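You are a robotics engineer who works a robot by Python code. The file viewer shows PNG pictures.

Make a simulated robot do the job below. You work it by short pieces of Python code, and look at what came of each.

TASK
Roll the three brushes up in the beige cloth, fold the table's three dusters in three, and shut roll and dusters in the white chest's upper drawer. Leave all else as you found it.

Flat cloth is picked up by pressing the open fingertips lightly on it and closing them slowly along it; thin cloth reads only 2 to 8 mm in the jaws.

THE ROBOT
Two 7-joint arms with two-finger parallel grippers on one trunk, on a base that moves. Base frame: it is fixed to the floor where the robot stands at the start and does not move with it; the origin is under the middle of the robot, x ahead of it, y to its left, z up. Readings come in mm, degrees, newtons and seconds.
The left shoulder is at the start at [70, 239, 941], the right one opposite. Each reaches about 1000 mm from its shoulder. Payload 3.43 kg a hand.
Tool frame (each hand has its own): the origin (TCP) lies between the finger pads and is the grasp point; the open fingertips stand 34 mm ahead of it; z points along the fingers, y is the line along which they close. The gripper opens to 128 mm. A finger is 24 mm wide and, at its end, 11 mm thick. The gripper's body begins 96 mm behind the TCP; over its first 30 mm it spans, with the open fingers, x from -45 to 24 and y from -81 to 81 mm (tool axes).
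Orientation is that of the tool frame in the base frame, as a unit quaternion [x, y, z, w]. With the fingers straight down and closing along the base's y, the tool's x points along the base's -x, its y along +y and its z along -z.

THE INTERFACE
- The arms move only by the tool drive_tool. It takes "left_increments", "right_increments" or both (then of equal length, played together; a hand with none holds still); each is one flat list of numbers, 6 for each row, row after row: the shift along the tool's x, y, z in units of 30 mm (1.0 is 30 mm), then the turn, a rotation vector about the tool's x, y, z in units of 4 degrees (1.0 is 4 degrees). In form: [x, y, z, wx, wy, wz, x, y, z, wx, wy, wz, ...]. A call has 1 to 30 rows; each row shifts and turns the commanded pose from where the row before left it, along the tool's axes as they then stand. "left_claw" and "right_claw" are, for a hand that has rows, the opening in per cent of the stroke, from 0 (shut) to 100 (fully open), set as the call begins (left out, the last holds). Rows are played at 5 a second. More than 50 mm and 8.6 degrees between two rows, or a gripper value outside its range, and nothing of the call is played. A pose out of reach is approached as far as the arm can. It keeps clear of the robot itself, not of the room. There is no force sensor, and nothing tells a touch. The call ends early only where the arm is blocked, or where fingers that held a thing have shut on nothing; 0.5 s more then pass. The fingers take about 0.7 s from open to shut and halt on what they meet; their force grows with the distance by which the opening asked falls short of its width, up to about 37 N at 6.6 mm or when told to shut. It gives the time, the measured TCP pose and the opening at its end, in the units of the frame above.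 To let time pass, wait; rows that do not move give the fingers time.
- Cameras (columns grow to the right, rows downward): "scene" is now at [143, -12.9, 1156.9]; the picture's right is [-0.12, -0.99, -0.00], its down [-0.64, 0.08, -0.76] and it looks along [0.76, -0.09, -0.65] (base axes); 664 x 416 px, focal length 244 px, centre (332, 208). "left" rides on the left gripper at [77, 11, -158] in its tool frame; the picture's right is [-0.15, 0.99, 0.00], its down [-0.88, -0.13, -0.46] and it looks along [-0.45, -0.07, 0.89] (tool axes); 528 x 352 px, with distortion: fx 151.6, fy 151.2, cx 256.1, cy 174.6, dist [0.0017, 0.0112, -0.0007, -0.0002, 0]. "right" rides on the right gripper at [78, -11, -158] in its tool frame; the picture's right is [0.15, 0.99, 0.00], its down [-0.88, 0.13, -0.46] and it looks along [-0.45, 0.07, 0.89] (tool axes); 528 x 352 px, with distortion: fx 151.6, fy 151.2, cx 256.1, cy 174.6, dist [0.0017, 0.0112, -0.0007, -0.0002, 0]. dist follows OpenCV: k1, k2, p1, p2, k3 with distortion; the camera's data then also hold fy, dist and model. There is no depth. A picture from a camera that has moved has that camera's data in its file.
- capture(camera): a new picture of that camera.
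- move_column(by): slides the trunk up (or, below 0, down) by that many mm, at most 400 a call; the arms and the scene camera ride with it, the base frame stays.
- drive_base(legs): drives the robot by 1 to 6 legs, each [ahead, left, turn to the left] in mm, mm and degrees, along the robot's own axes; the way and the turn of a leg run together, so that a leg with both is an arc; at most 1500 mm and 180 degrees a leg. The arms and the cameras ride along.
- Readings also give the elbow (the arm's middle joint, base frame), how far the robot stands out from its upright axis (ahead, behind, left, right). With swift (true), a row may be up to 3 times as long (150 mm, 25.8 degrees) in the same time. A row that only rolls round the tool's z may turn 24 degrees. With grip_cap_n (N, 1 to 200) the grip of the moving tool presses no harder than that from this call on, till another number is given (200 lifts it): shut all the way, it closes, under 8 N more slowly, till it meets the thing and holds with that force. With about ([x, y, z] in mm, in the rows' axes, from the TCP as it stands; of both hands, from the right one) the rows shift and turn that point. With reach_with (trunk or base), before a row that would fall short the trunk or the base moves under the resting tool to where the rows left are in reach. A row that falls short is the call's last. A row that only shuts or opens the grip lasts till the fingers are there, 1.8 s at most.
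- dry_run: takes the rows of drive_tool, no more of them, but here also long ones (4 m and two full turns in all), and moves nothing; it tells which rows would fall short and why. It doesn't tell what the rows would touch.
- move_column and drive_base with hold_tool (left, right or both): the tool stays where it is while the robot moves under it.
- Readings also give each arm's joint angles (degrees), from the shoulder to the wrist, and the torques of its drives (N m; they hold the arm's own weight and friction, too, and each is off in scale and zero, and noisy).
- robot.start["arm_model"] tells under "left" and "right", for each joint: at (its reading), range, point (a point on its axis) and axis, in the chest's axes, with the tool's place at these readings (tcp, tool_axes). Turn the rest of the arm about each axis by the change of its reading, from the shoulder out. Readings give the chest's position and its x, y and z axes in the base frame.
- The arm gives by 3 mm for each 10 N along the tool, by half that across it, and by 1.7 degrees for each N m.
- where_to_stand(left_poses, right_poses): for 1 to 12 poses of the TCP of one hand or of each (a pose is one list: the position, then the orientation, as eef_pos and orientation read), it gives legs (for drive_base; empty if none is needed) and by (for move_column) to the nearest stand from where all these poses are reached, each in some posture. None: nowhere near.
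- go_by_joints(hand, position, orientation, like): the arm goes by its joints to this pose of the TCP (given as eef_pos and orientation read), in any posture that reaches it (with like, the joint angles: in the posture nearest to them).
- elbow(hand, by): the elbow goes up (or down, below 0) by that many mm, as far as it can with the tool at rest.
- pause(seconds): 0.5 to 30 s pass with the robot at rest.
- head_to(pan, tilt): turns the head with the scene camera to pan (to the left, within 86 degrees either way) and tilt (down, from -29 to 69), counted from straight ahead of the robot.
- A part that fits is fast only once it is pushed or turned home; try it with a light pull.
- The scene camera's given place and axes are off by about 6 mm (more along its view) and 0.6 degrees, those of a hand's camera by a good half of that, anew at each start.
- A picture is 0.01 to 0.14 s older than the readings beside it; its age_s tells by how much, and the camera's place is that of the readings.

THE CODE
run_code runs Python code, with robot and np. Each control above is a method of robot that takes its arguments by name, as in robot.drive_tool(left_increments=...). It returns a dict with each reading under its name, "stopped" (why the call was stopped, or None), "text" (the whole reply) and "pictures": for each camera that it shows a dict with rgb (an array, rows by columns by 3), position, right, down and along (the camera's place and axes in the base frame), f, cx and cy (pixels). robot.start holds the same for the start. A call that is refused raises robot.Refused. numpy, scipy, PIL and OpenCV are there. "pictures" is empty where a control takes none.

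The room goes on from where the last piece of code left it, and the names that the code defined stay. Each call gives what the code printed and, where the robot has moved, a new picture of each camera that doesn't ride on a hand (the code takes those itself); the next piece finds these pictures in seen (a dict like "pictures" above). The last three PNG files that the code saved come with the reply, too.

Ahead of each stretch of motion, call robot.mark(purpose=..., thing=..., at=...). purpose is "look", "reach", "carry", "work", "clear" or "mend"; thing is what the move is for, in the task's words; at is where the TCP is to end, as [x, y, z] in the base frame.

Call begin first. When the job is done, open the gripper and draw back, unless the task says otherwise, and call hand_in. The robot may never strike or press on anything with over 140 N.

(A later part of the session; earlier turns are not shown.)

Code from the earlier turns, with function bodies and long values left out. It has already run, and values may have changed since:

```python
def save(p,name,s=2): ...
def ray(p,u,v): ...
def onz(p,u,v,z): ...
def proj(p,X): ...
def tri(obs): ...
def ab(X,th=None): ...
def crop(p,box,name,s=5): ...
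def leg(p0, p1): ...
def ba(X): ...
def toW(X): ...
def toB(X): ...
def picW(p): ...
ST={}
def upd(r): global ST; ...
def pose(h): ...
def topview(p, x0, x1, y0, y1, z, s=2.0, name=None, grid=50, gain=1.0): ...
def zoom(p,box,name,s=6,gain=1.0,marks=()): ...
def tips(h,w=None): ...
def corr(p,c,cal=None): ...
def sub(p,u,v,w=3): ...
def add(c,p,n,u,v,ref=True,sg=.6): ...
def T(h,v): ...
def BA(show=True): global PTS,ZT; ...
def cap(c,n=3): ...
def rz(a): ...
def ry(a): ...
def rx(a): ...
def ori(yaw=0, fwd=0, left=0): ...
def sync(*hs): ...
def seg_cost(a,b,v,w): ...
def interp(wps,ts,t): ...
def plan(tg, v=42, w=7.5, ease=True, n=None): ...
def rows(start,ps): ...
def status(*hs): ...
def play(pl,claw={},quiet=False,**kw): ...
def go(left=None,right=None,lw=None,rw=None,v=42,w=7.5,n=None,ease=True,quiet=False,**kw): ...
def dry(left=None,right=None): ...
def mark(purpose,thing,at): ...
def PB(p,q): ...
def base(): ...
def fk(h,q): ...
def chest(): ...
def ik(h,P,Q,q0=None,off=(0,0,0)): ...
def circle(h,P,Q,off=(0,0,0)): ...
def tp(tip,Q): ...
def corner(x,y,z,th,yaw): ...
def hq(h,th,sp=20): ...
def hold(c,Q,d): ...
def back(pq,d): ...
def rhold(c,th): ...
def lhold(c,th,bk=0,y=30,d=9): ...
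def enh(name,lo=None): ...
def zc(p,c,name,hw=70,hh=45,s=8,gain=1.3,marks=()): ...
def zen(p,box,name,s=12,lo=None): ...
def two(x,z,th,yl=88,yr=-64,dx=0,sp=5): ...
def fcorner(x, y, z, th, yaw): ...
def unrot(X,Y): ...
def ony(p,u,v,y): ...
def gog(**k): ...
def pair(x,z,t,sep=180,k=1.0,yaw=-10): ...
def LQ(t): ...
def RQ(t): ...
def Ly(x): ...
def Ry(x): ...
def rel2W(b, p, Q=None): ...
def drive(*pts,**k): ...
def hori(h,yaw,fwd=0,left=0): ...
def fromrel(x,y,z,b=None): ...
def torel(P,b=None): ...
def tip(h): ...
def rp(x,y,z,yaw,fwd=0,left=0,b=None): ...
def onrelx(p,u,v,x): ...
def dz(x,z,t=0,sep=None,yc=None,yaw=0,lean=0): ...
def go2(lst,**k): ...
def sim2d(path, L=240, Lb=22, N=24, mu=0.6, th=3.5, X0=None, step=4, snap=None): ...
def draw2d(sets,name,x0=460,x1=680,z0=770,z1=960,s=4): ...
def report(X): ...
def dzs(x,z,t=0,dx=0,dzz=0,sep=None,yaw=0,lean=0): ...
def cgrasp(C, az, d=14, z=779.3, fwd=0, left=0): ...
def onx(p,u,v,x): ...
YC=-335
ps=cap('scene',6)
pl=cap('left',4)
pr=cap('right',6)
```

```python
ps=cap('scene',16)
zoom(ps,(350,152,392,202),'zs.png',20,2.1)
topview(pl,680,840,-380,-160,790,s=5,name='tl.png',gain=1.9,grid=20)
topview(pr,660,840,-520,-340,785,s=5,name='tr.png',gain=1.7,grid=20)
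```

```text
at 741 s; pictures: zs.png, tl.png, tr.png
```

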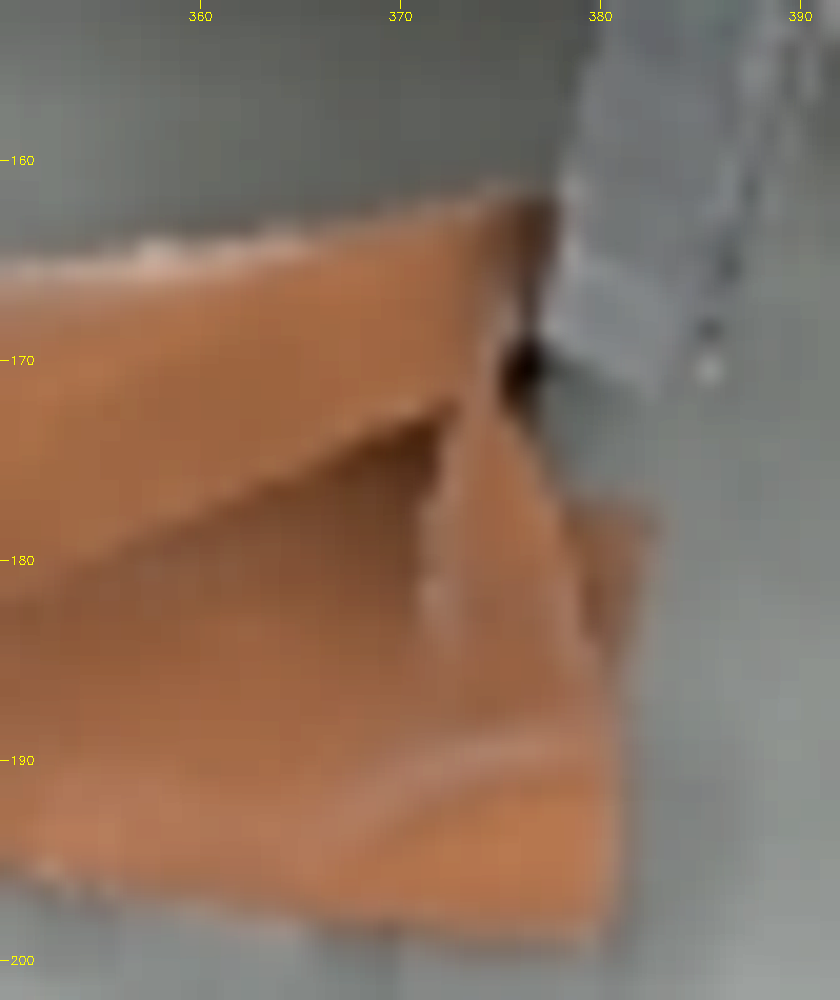

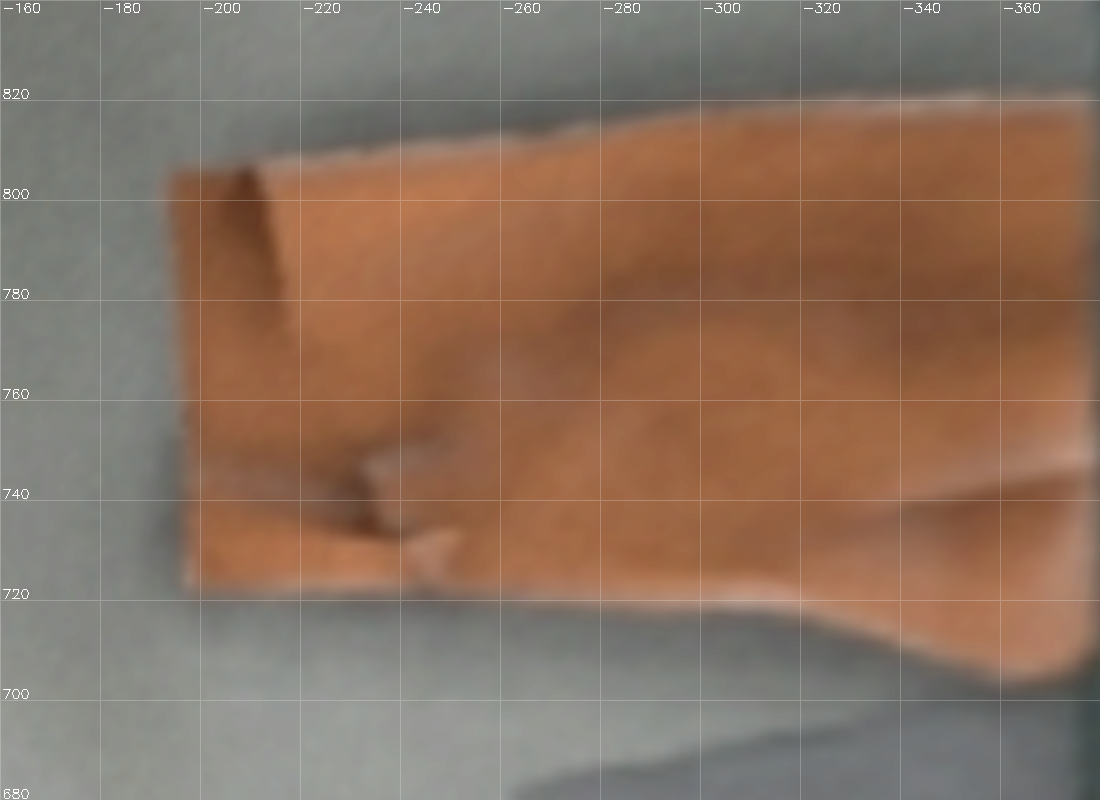

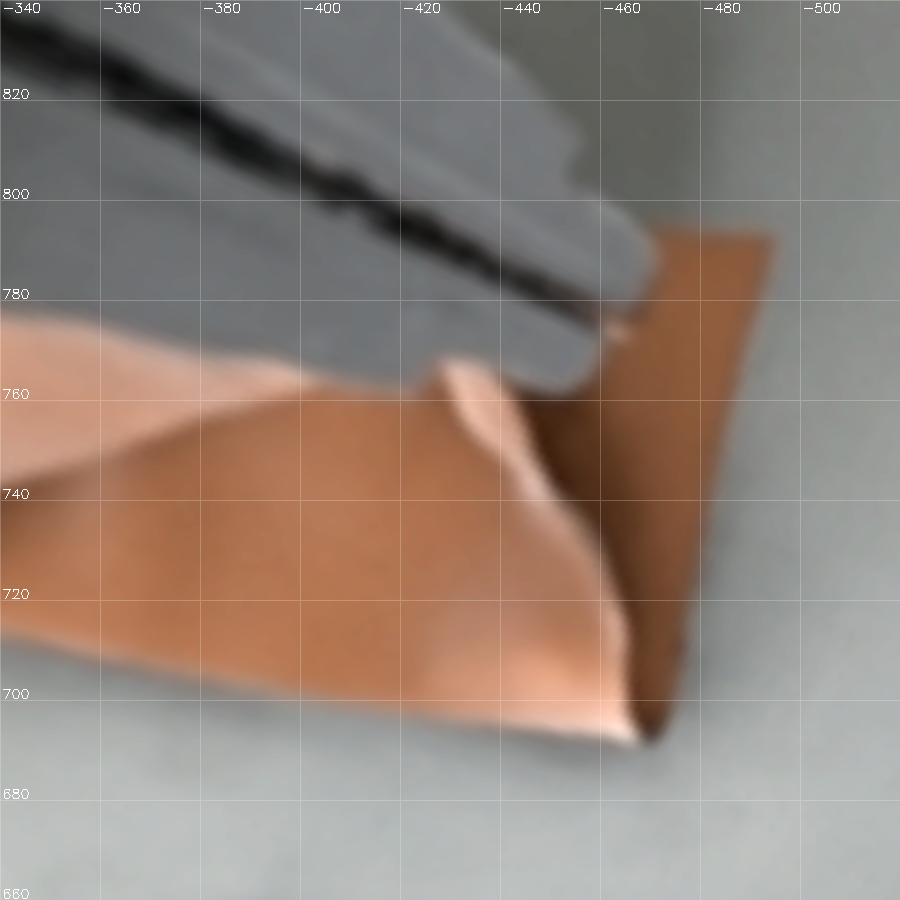

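```python
QP=ori(-90,4,-35)
path=[tp([680,-400,850],ori(-90,4,-30)),tp([700,-448,815],QP),tp([702,-461,790],QP)]
dry(left=path)
mark('mend','brown duster: snag in the side edge',[700,-441,818])
go(left=path,lw=32,v=30)
pl=cap('left',5);ps=cap('scene',6)
zc(ps,[750,-430,810],'zs.png',hw=45,hh=32,s=12,gain=1.9)
zc(pl,[710,-455,790],'zl.png',hw=55,hh=45,s=8,gain=1.9)
```

```text
every row is in reach
left P [ 700.4 -440.7  818.1] err [0.3 0.8 0.3] ang 0.3 w 30.4 q [  79   10 -104   77   97  -38  -31] elb [ 535.  -20. 1122.]
at 744 s; pictures: scene, zs.png, zl.png
```

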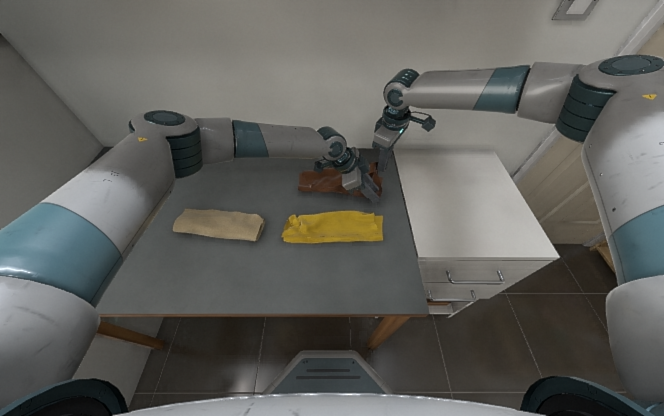

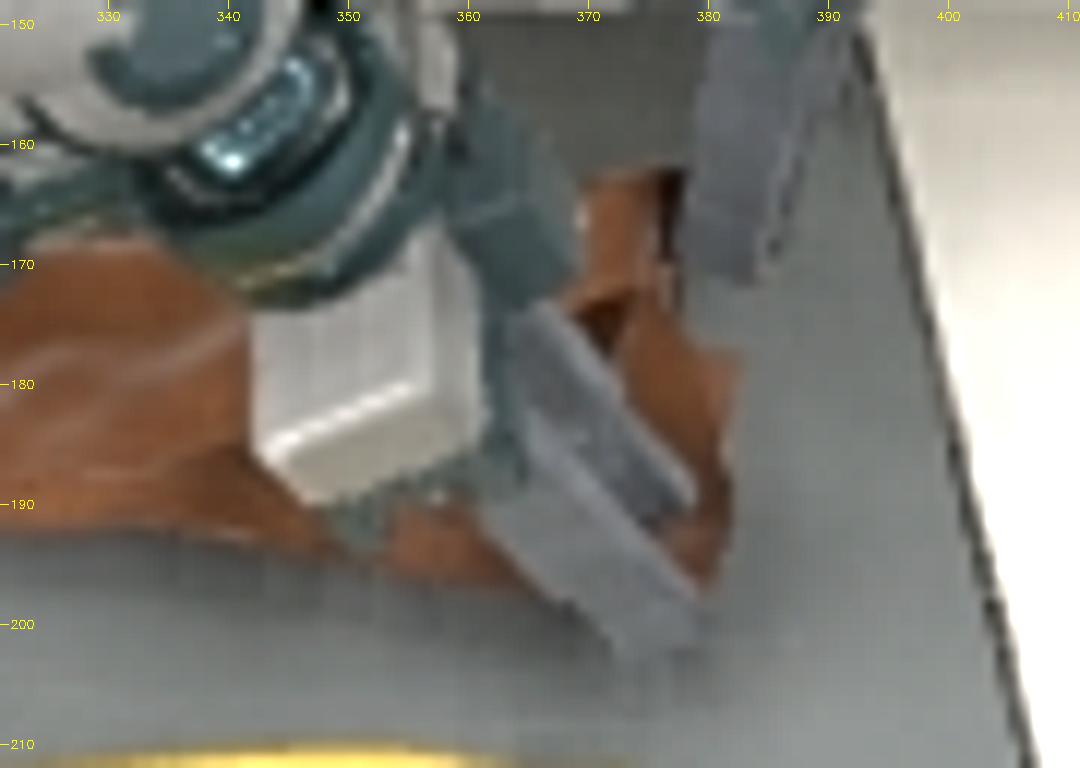

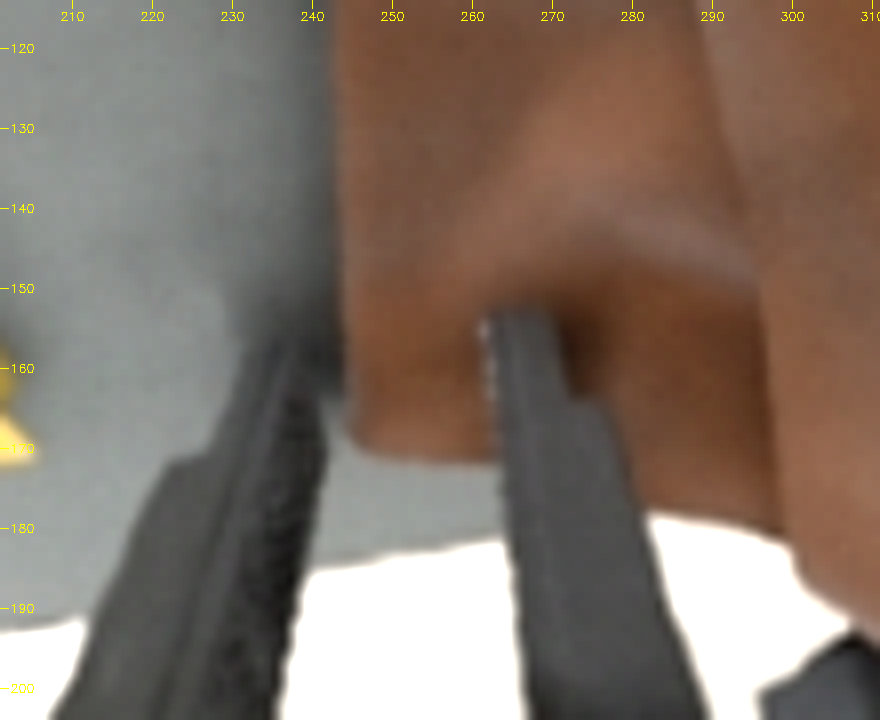

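```python
gog(left=[tp([707,-461,789.5],QP)],lw=0,n=3,ease=False,grip_cap_n=22)
if ST['left_grip_width']>0.8:
    gog(right=[tp([785,-462,868],ori(50,8,0))],v=10)
    status()
pl=cap('left',5);ps=cap('scene',8)
zc(ps,[750,-430,820],'zs.png',hw=45,hh=35,s=12,gain=1.9)
save(pl,'l.png')
```

```text
left P [ 704.9 -441.1  817.3] err [-0.1  0.4  0. ] ang 0.2 w 0.0 q [  79   10 -104   75   98  -39  -32] elb [ 535.  -22. 1120.]
at 745 s; pictures: scene, zs.png, l.png
```

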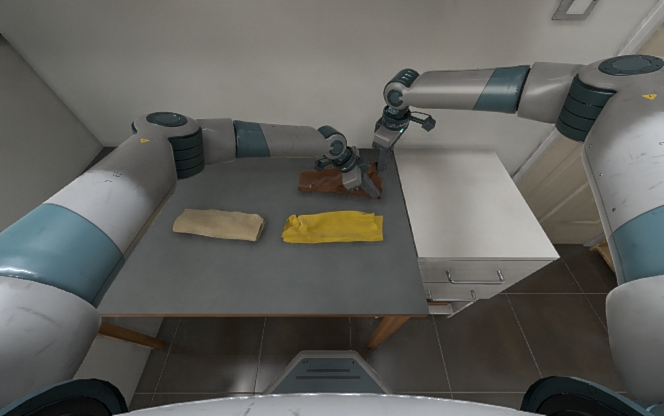

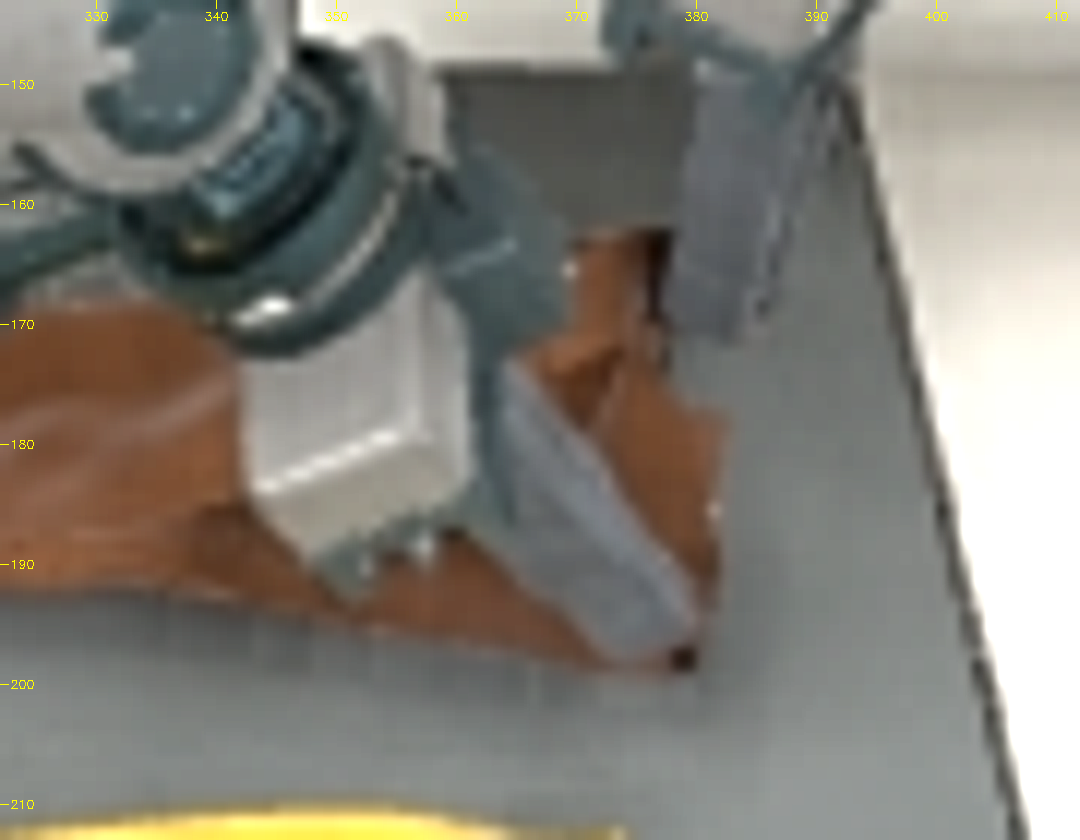

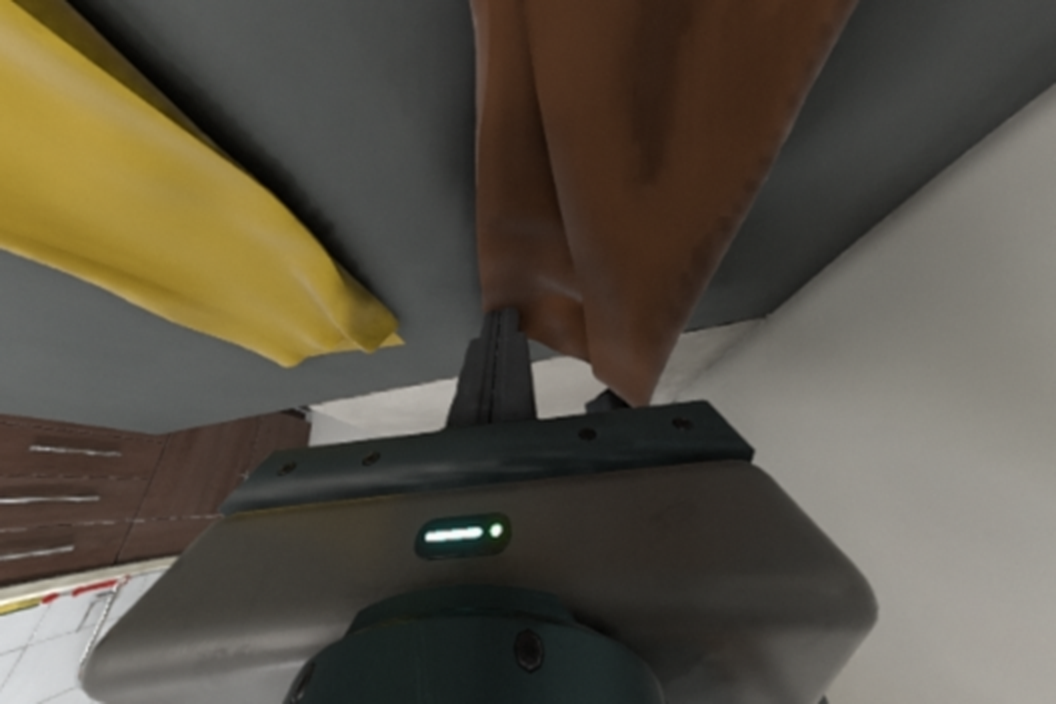

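```python
go(left=[tp([708,-464,785],QP)],v=8)
go(right=[tp([785,-462,866],ori(50,8,0))],v=10)
status('left')
pl=cap('left',5);ps=cap('scene',8)
zc(ps,[750,-430,820],'zs.png',hw=45,hh=35,s=12,gain=1.9)
zoom(pl,(220,100,350,215),'zl.png',7,2.2)
```

```text
left P [ 706.  -442.6  816.2] err [-0.   1.9  3.4] ang 0.2 w 0.0 q [  78   10 -103   75   98  -39  -33] elb [ 535.  -25. 1118.]
right P [ 779.3 -461.3  899.4] err [-1.   0.7 -0.3] ang 0.2 w 2.7 q [  94   26 -108   80   90  -69    5] elb [ 520. -700. 1226.]
left P [ 707.2 -443.3  816.3] err [1.1 1.2 3.5] ang 0.2 w 0.0 q [  78   10 -103   74   98  -39  -33] elb [ 535.  -25. 1118.]
at 747 s; pictures: scene, zs.png, zl.png
```

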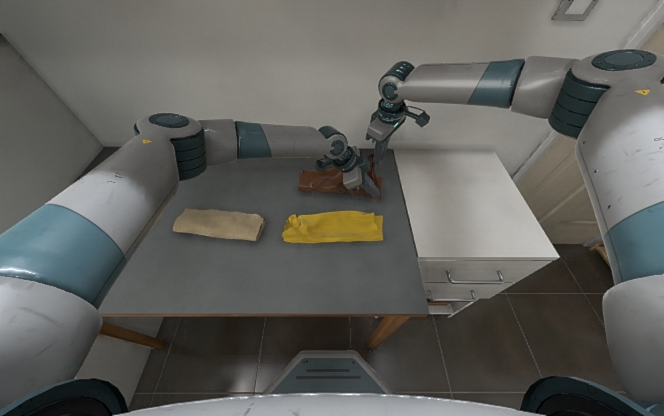

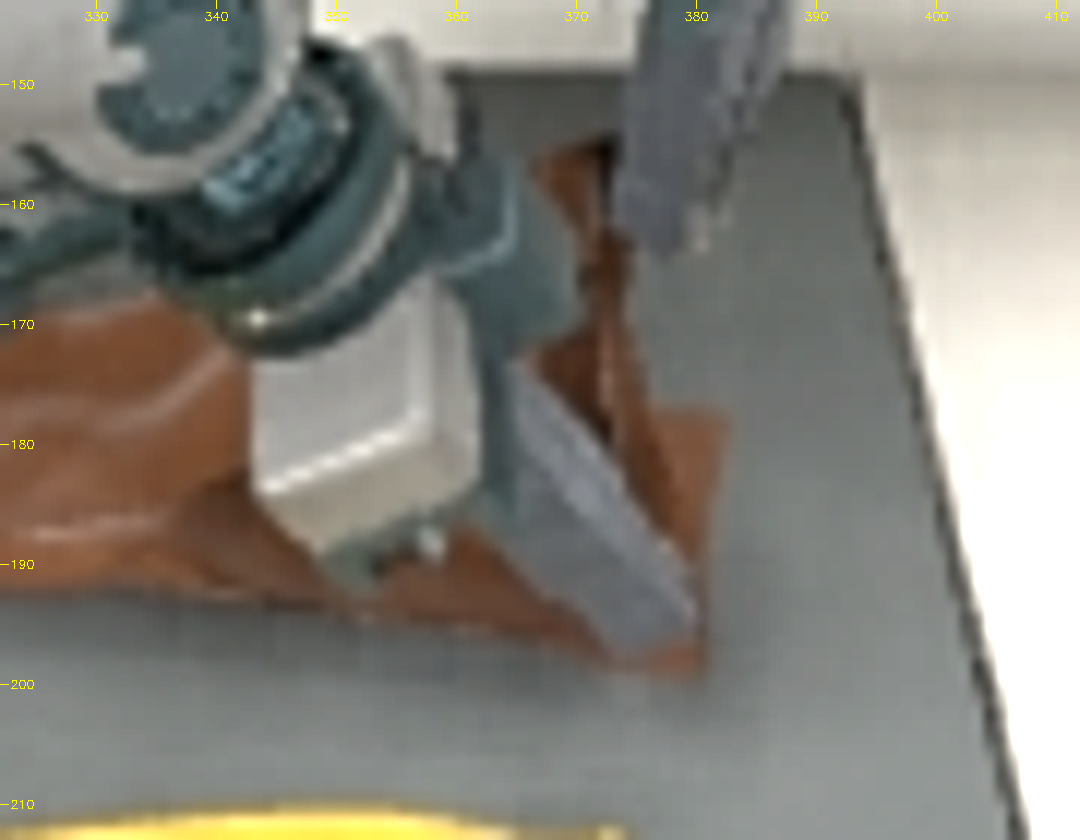

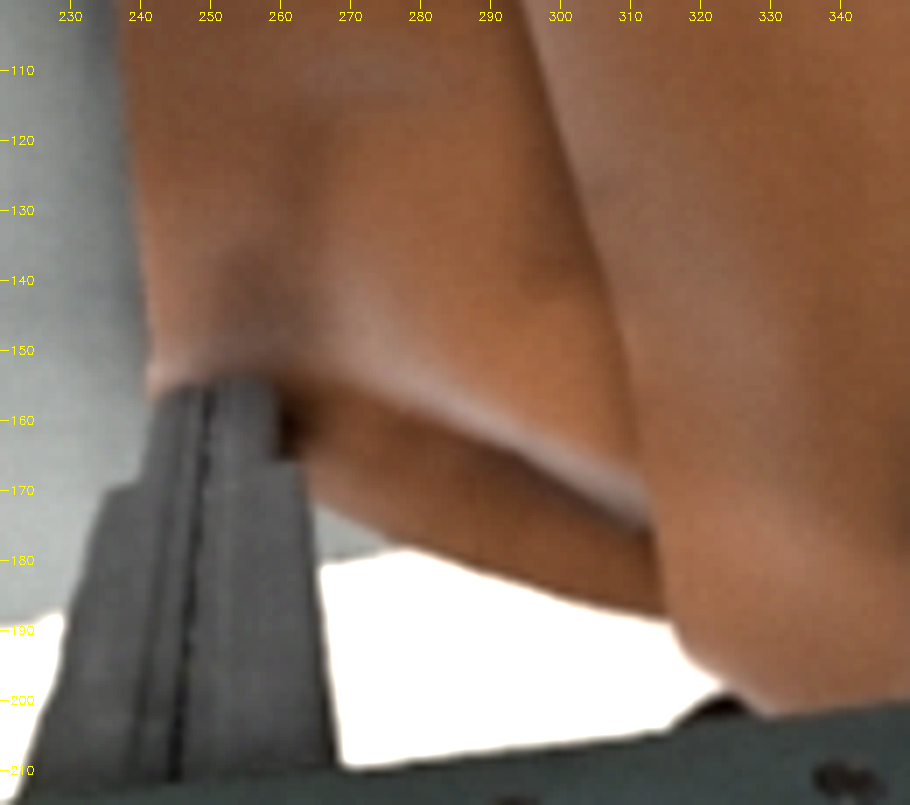

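```python
gog(right=[tp([793,-461,877],ori(50,8,0))],v=7)
status('left')
pl=cap('left',5);ps=cap('scene',8)
zc(ps,[750,-430,825],'zs.png',hw=45,hh=35,s=12,gain=1.9)
zoom(pl,(220,100,350,215),'zl.png',7,2.2)
```

```text
right P [ 787.6 -460.8  910.5] err [-0.7  0.2 -0.2] ang 0.3 w 2.5 q [  95   25 -109   78   91  -69    4] elb [ 521. -696. 1234.]
left P [ 707.6 -443.4  816.1] err [1.5 1.1 3.3] ang 0.4 w 0.0 q [  78   10 -103   75   98  -39  -33] elb [ 535.  -25. 1118.]
at 749 s; pictures: scene, zs.png, zl.png
```

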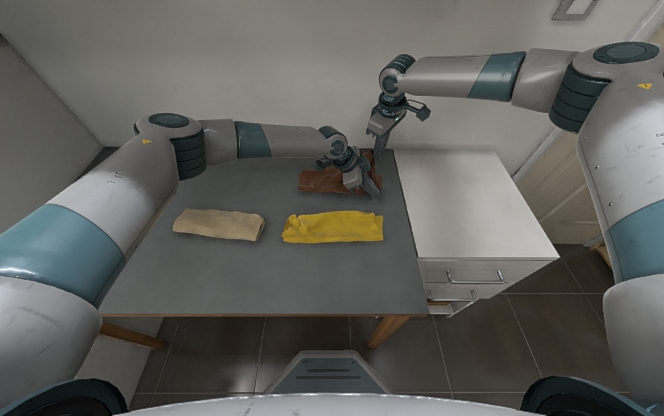

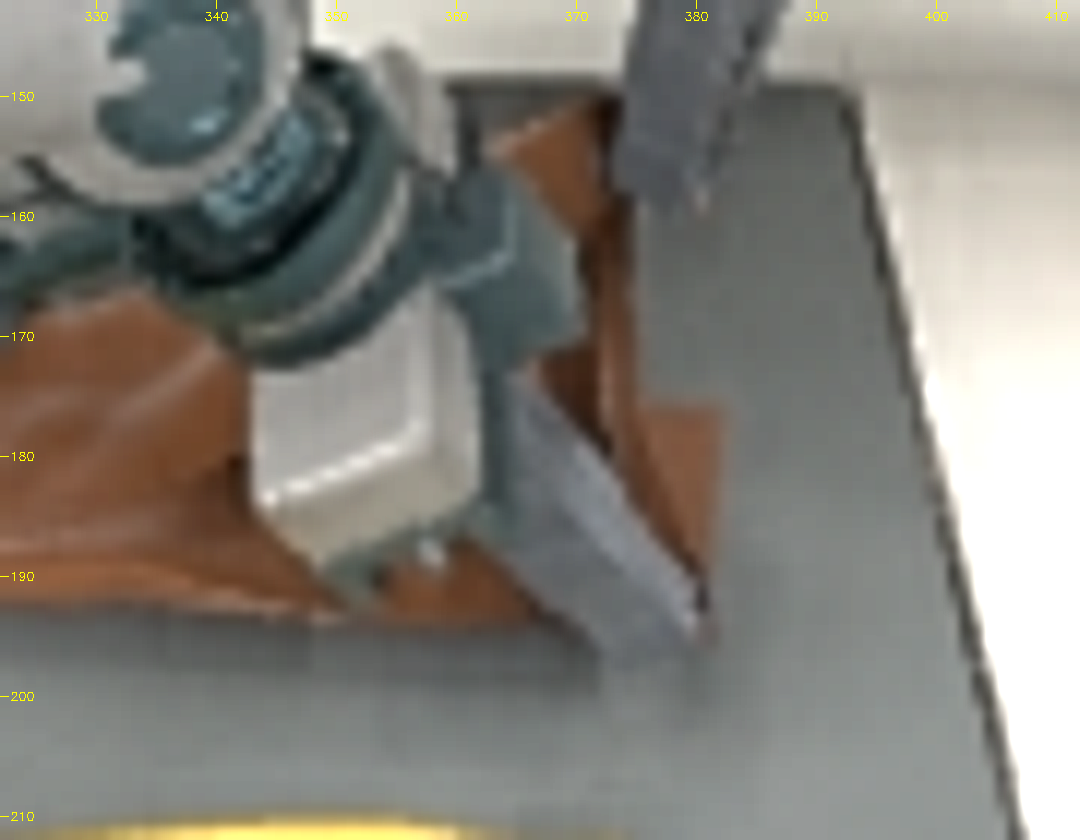

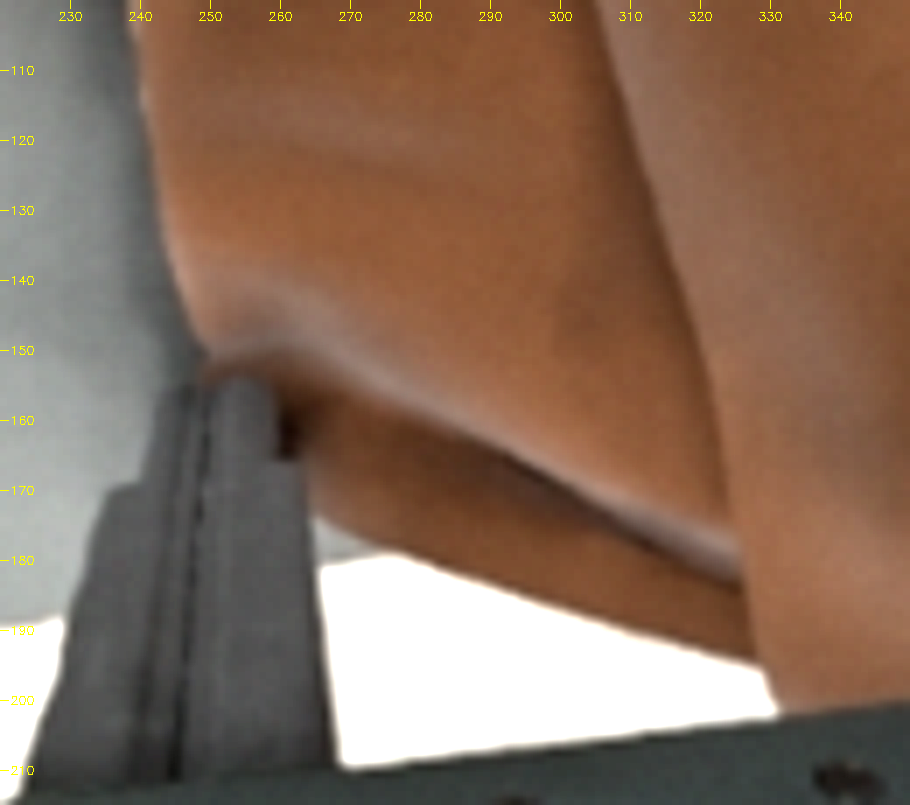

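```python
mark('mend','brown duster: top third',[725,-235,880])
go(left=[tp([700,-450,805],QP),tp([675,-380,850],ori(-90,3,-25)),tp([680,-250,860],ori(-75,0,0))],
   right=[tp([792,-463,868],ori(48,8,0)),tp([795,-464,858],ori(45,8,0)),tp([798,-464,850],ori(45,8,0))],v=32)
pl=cap('left',8);ps=cap('scene',8);pr=cap('right',6)
zc(ps,[750,YC,810],'zs.png',hw=60,hh=32,s=9,gain=1.9)
topview(pl,680,840,-380,-160,790,s=5,name='tl.png',gain=1.9,grid=20)
topview(pr,660,840,-520,-340,785,s=5,name='tr.png',gain=1.7,grid=20)
```

```text
left P [ 680.2 -248.9  894.2] err [0.2 1.1 0.2] ang 0.3 w 0.0 q [  99   17 -117   90  100  -66   -6] elb [ 533.   30. 1264.]
right P [ 793.  -463.7  883.3] err [-0.3  0.3 -0.4] ang 0.2 w 2.5 q [  92   24 -109   76   90  -68    7] elb [ 524. -691. 1217.]
at 752 s; pictures: scene, zs.png, tl.png, tr.png
```

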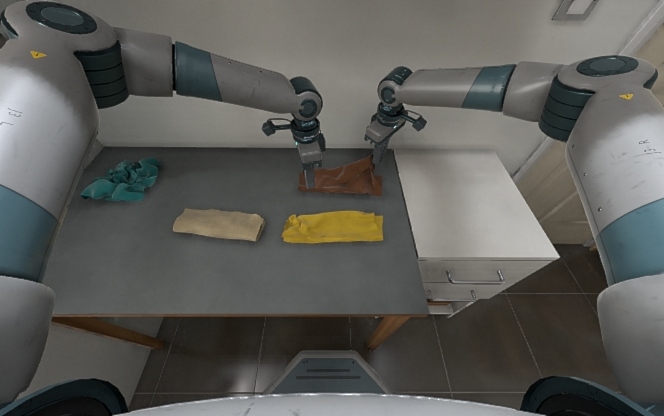

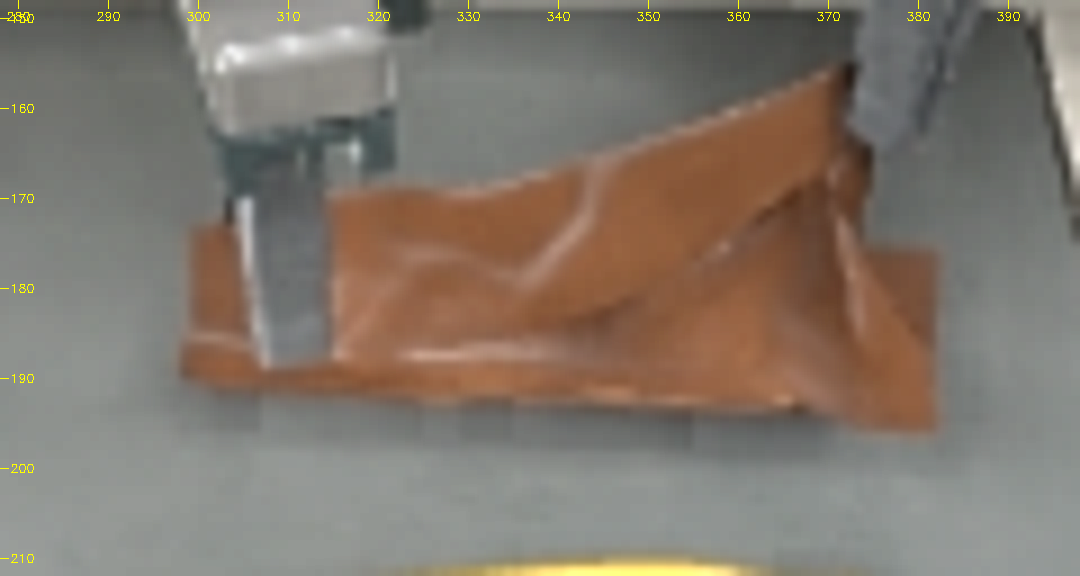

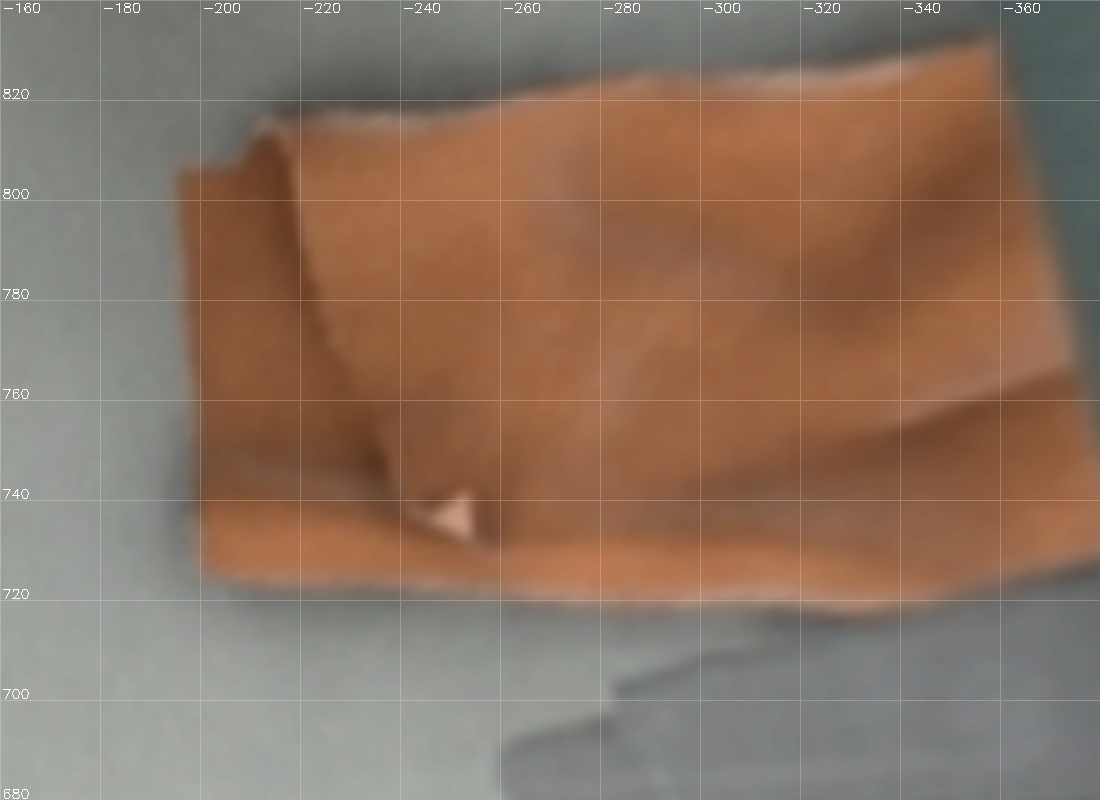

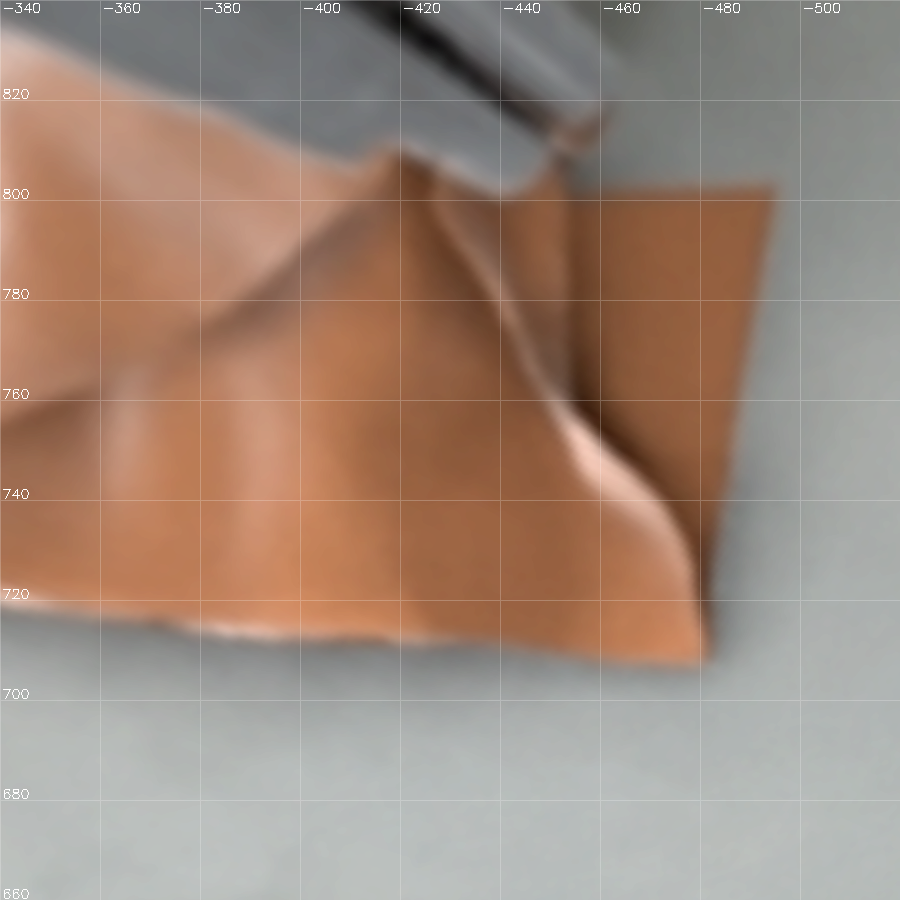

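```python
go(right=[tp([785,-470,828],ori(35,0,0)),tp([752,-470,808],ori(30,-12,0)),tp([730,-468,801],ori(30,-18,0))],
   left=[tp([700,-245,850],ori(-50,0,0)),tp([722,-240,840],ori(-25,0,0)),tp([738,-238,830],ori(0,0,0))],lw=28,v=13,w=7)
pl=cap('left',8);ps=cap('scene',8);pr=cap('right',6)
zc(ps,[750,YC,810],'zs.png',hw=60,hh=32,s=9,gain=1.9)
topview(pl,680,840,-340,-160,790,s=5,name='tl.png',gain=1.9,grid=20)
topview(pr,660,840,-520,-340,785,s=5,name='tr.png',gain=1.7,grid=20)
```

```text
left P [ 737.7 -237.5  863.1] err [-0.3  0.5 -0.9] ang 0.0 w 28.1 q [  97   12 -122   76  106  -63   57] elb [ 540.    1. 1248.]
right P [ 740.9 -467.5  833.2] err [ 0.4  0.5 -0.1] ang 0.3 w 2.5 q [  85   17 -108   56  108  -85    6] elb [ 536. -641. 1165.]
at 755 s; pictures: scene, zs.png, tl.png, tr.png
```

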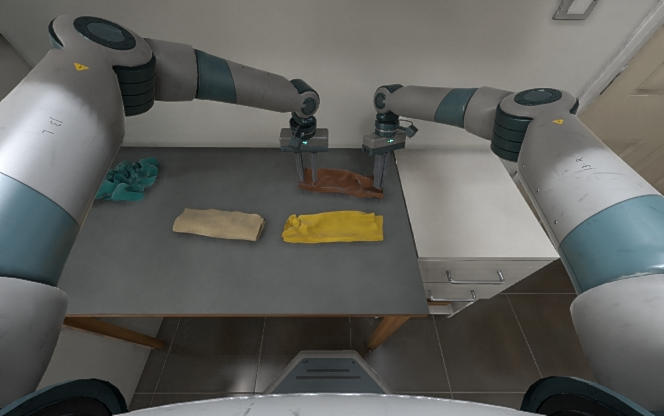

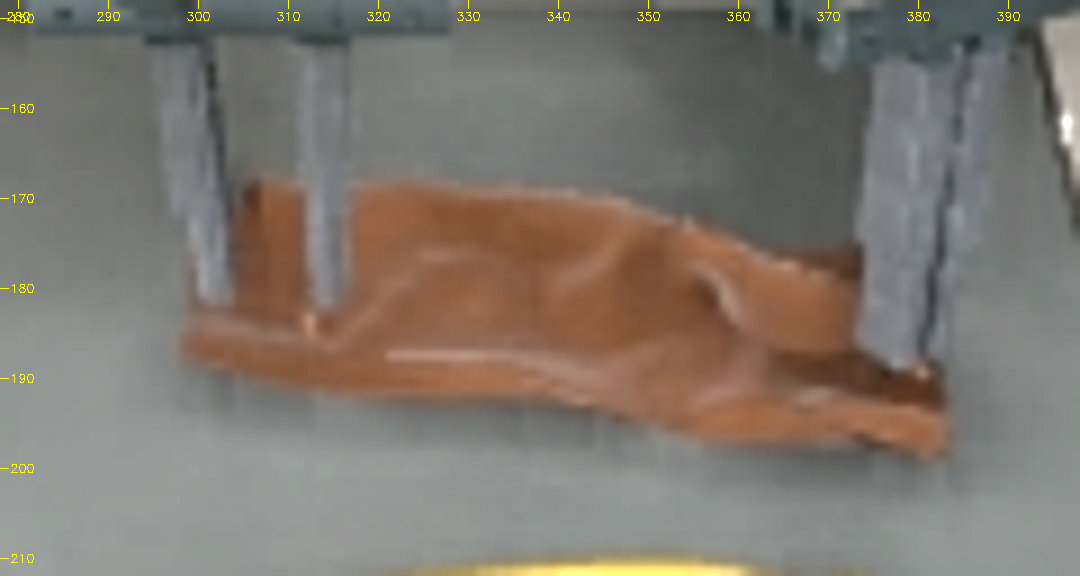

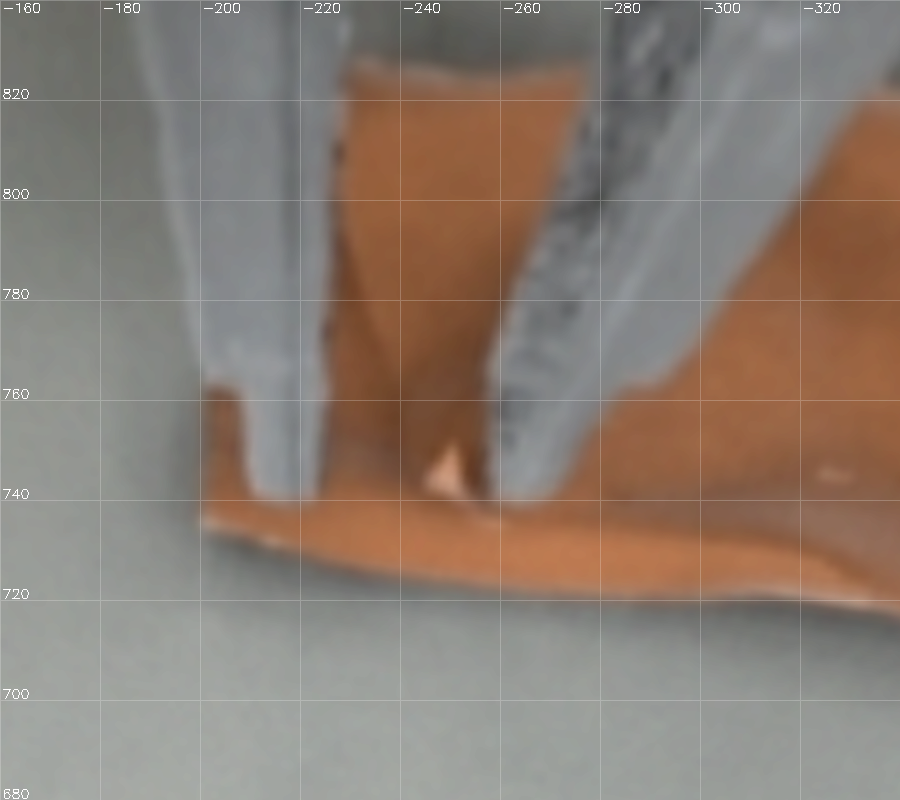

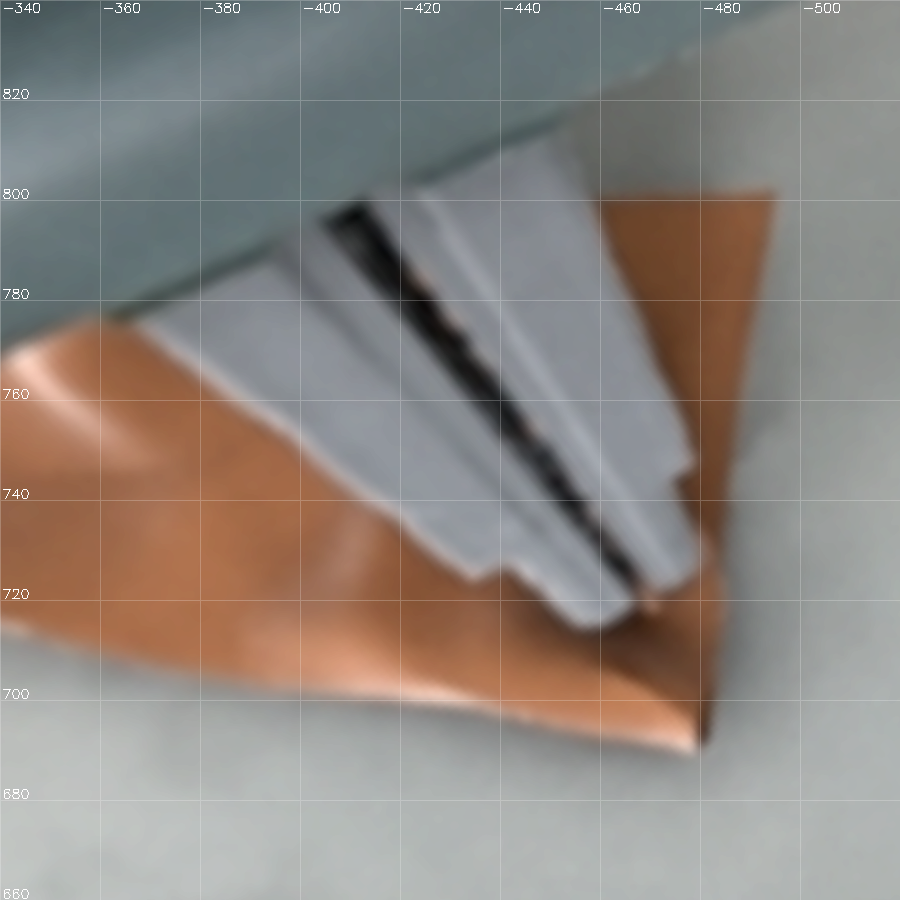

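```python
mark('clear','brown duster',[690,-480,880])
gog(right=[tp([722,-474,804],ori(30,-18,0)),tp([700,-486,825],ori(25,-12,0))],left=[tp([730,-232,838],ori(0,0,0)),tp([700,-222,845],ori(0,0,0))],rw=30,v=20,quiet=True)
mark('reach','ends of the folded yellow duster',[578,-195,870])
go(left=[tp([577,-196,835],ori(0,0,-4))],right=[tp([582,-447,835],ori(0,0,4))],lw=58,rw=62,v=36)
pl=cap('left',8);ps=cap('scene',8);pr=cap('right',8)
topview(pl,500,680,-300,-130,785,s=5,name='tl.png',gain=1.4,grid=20)
topview(pr,500,680,-520,-350,785,s=5,name='tr.png',gain=1.2,grid=20)
zc(ps,[680,YC,800],'zs.png',hw=70,hh=50,s=8,gain=1.7)
```

```text
left P [ 576.6 -192.9  867.8] err [-0.4  0.7 -1.1] ang 0.2 w 58.0 q [ 102   27 -124  114   90  -56   83] elb [ 505.  107. 1277.]
right P [ 581.4 -448.2  869.1] err [-0.6  1.2  0.2] ang 0.1 w 61.6 q [  95   35 -114  114   86  -66   79] elb [ 487. -768. 1228.]
at 758 s; pictures: scene, tl.png, tr.png, zs.png
```

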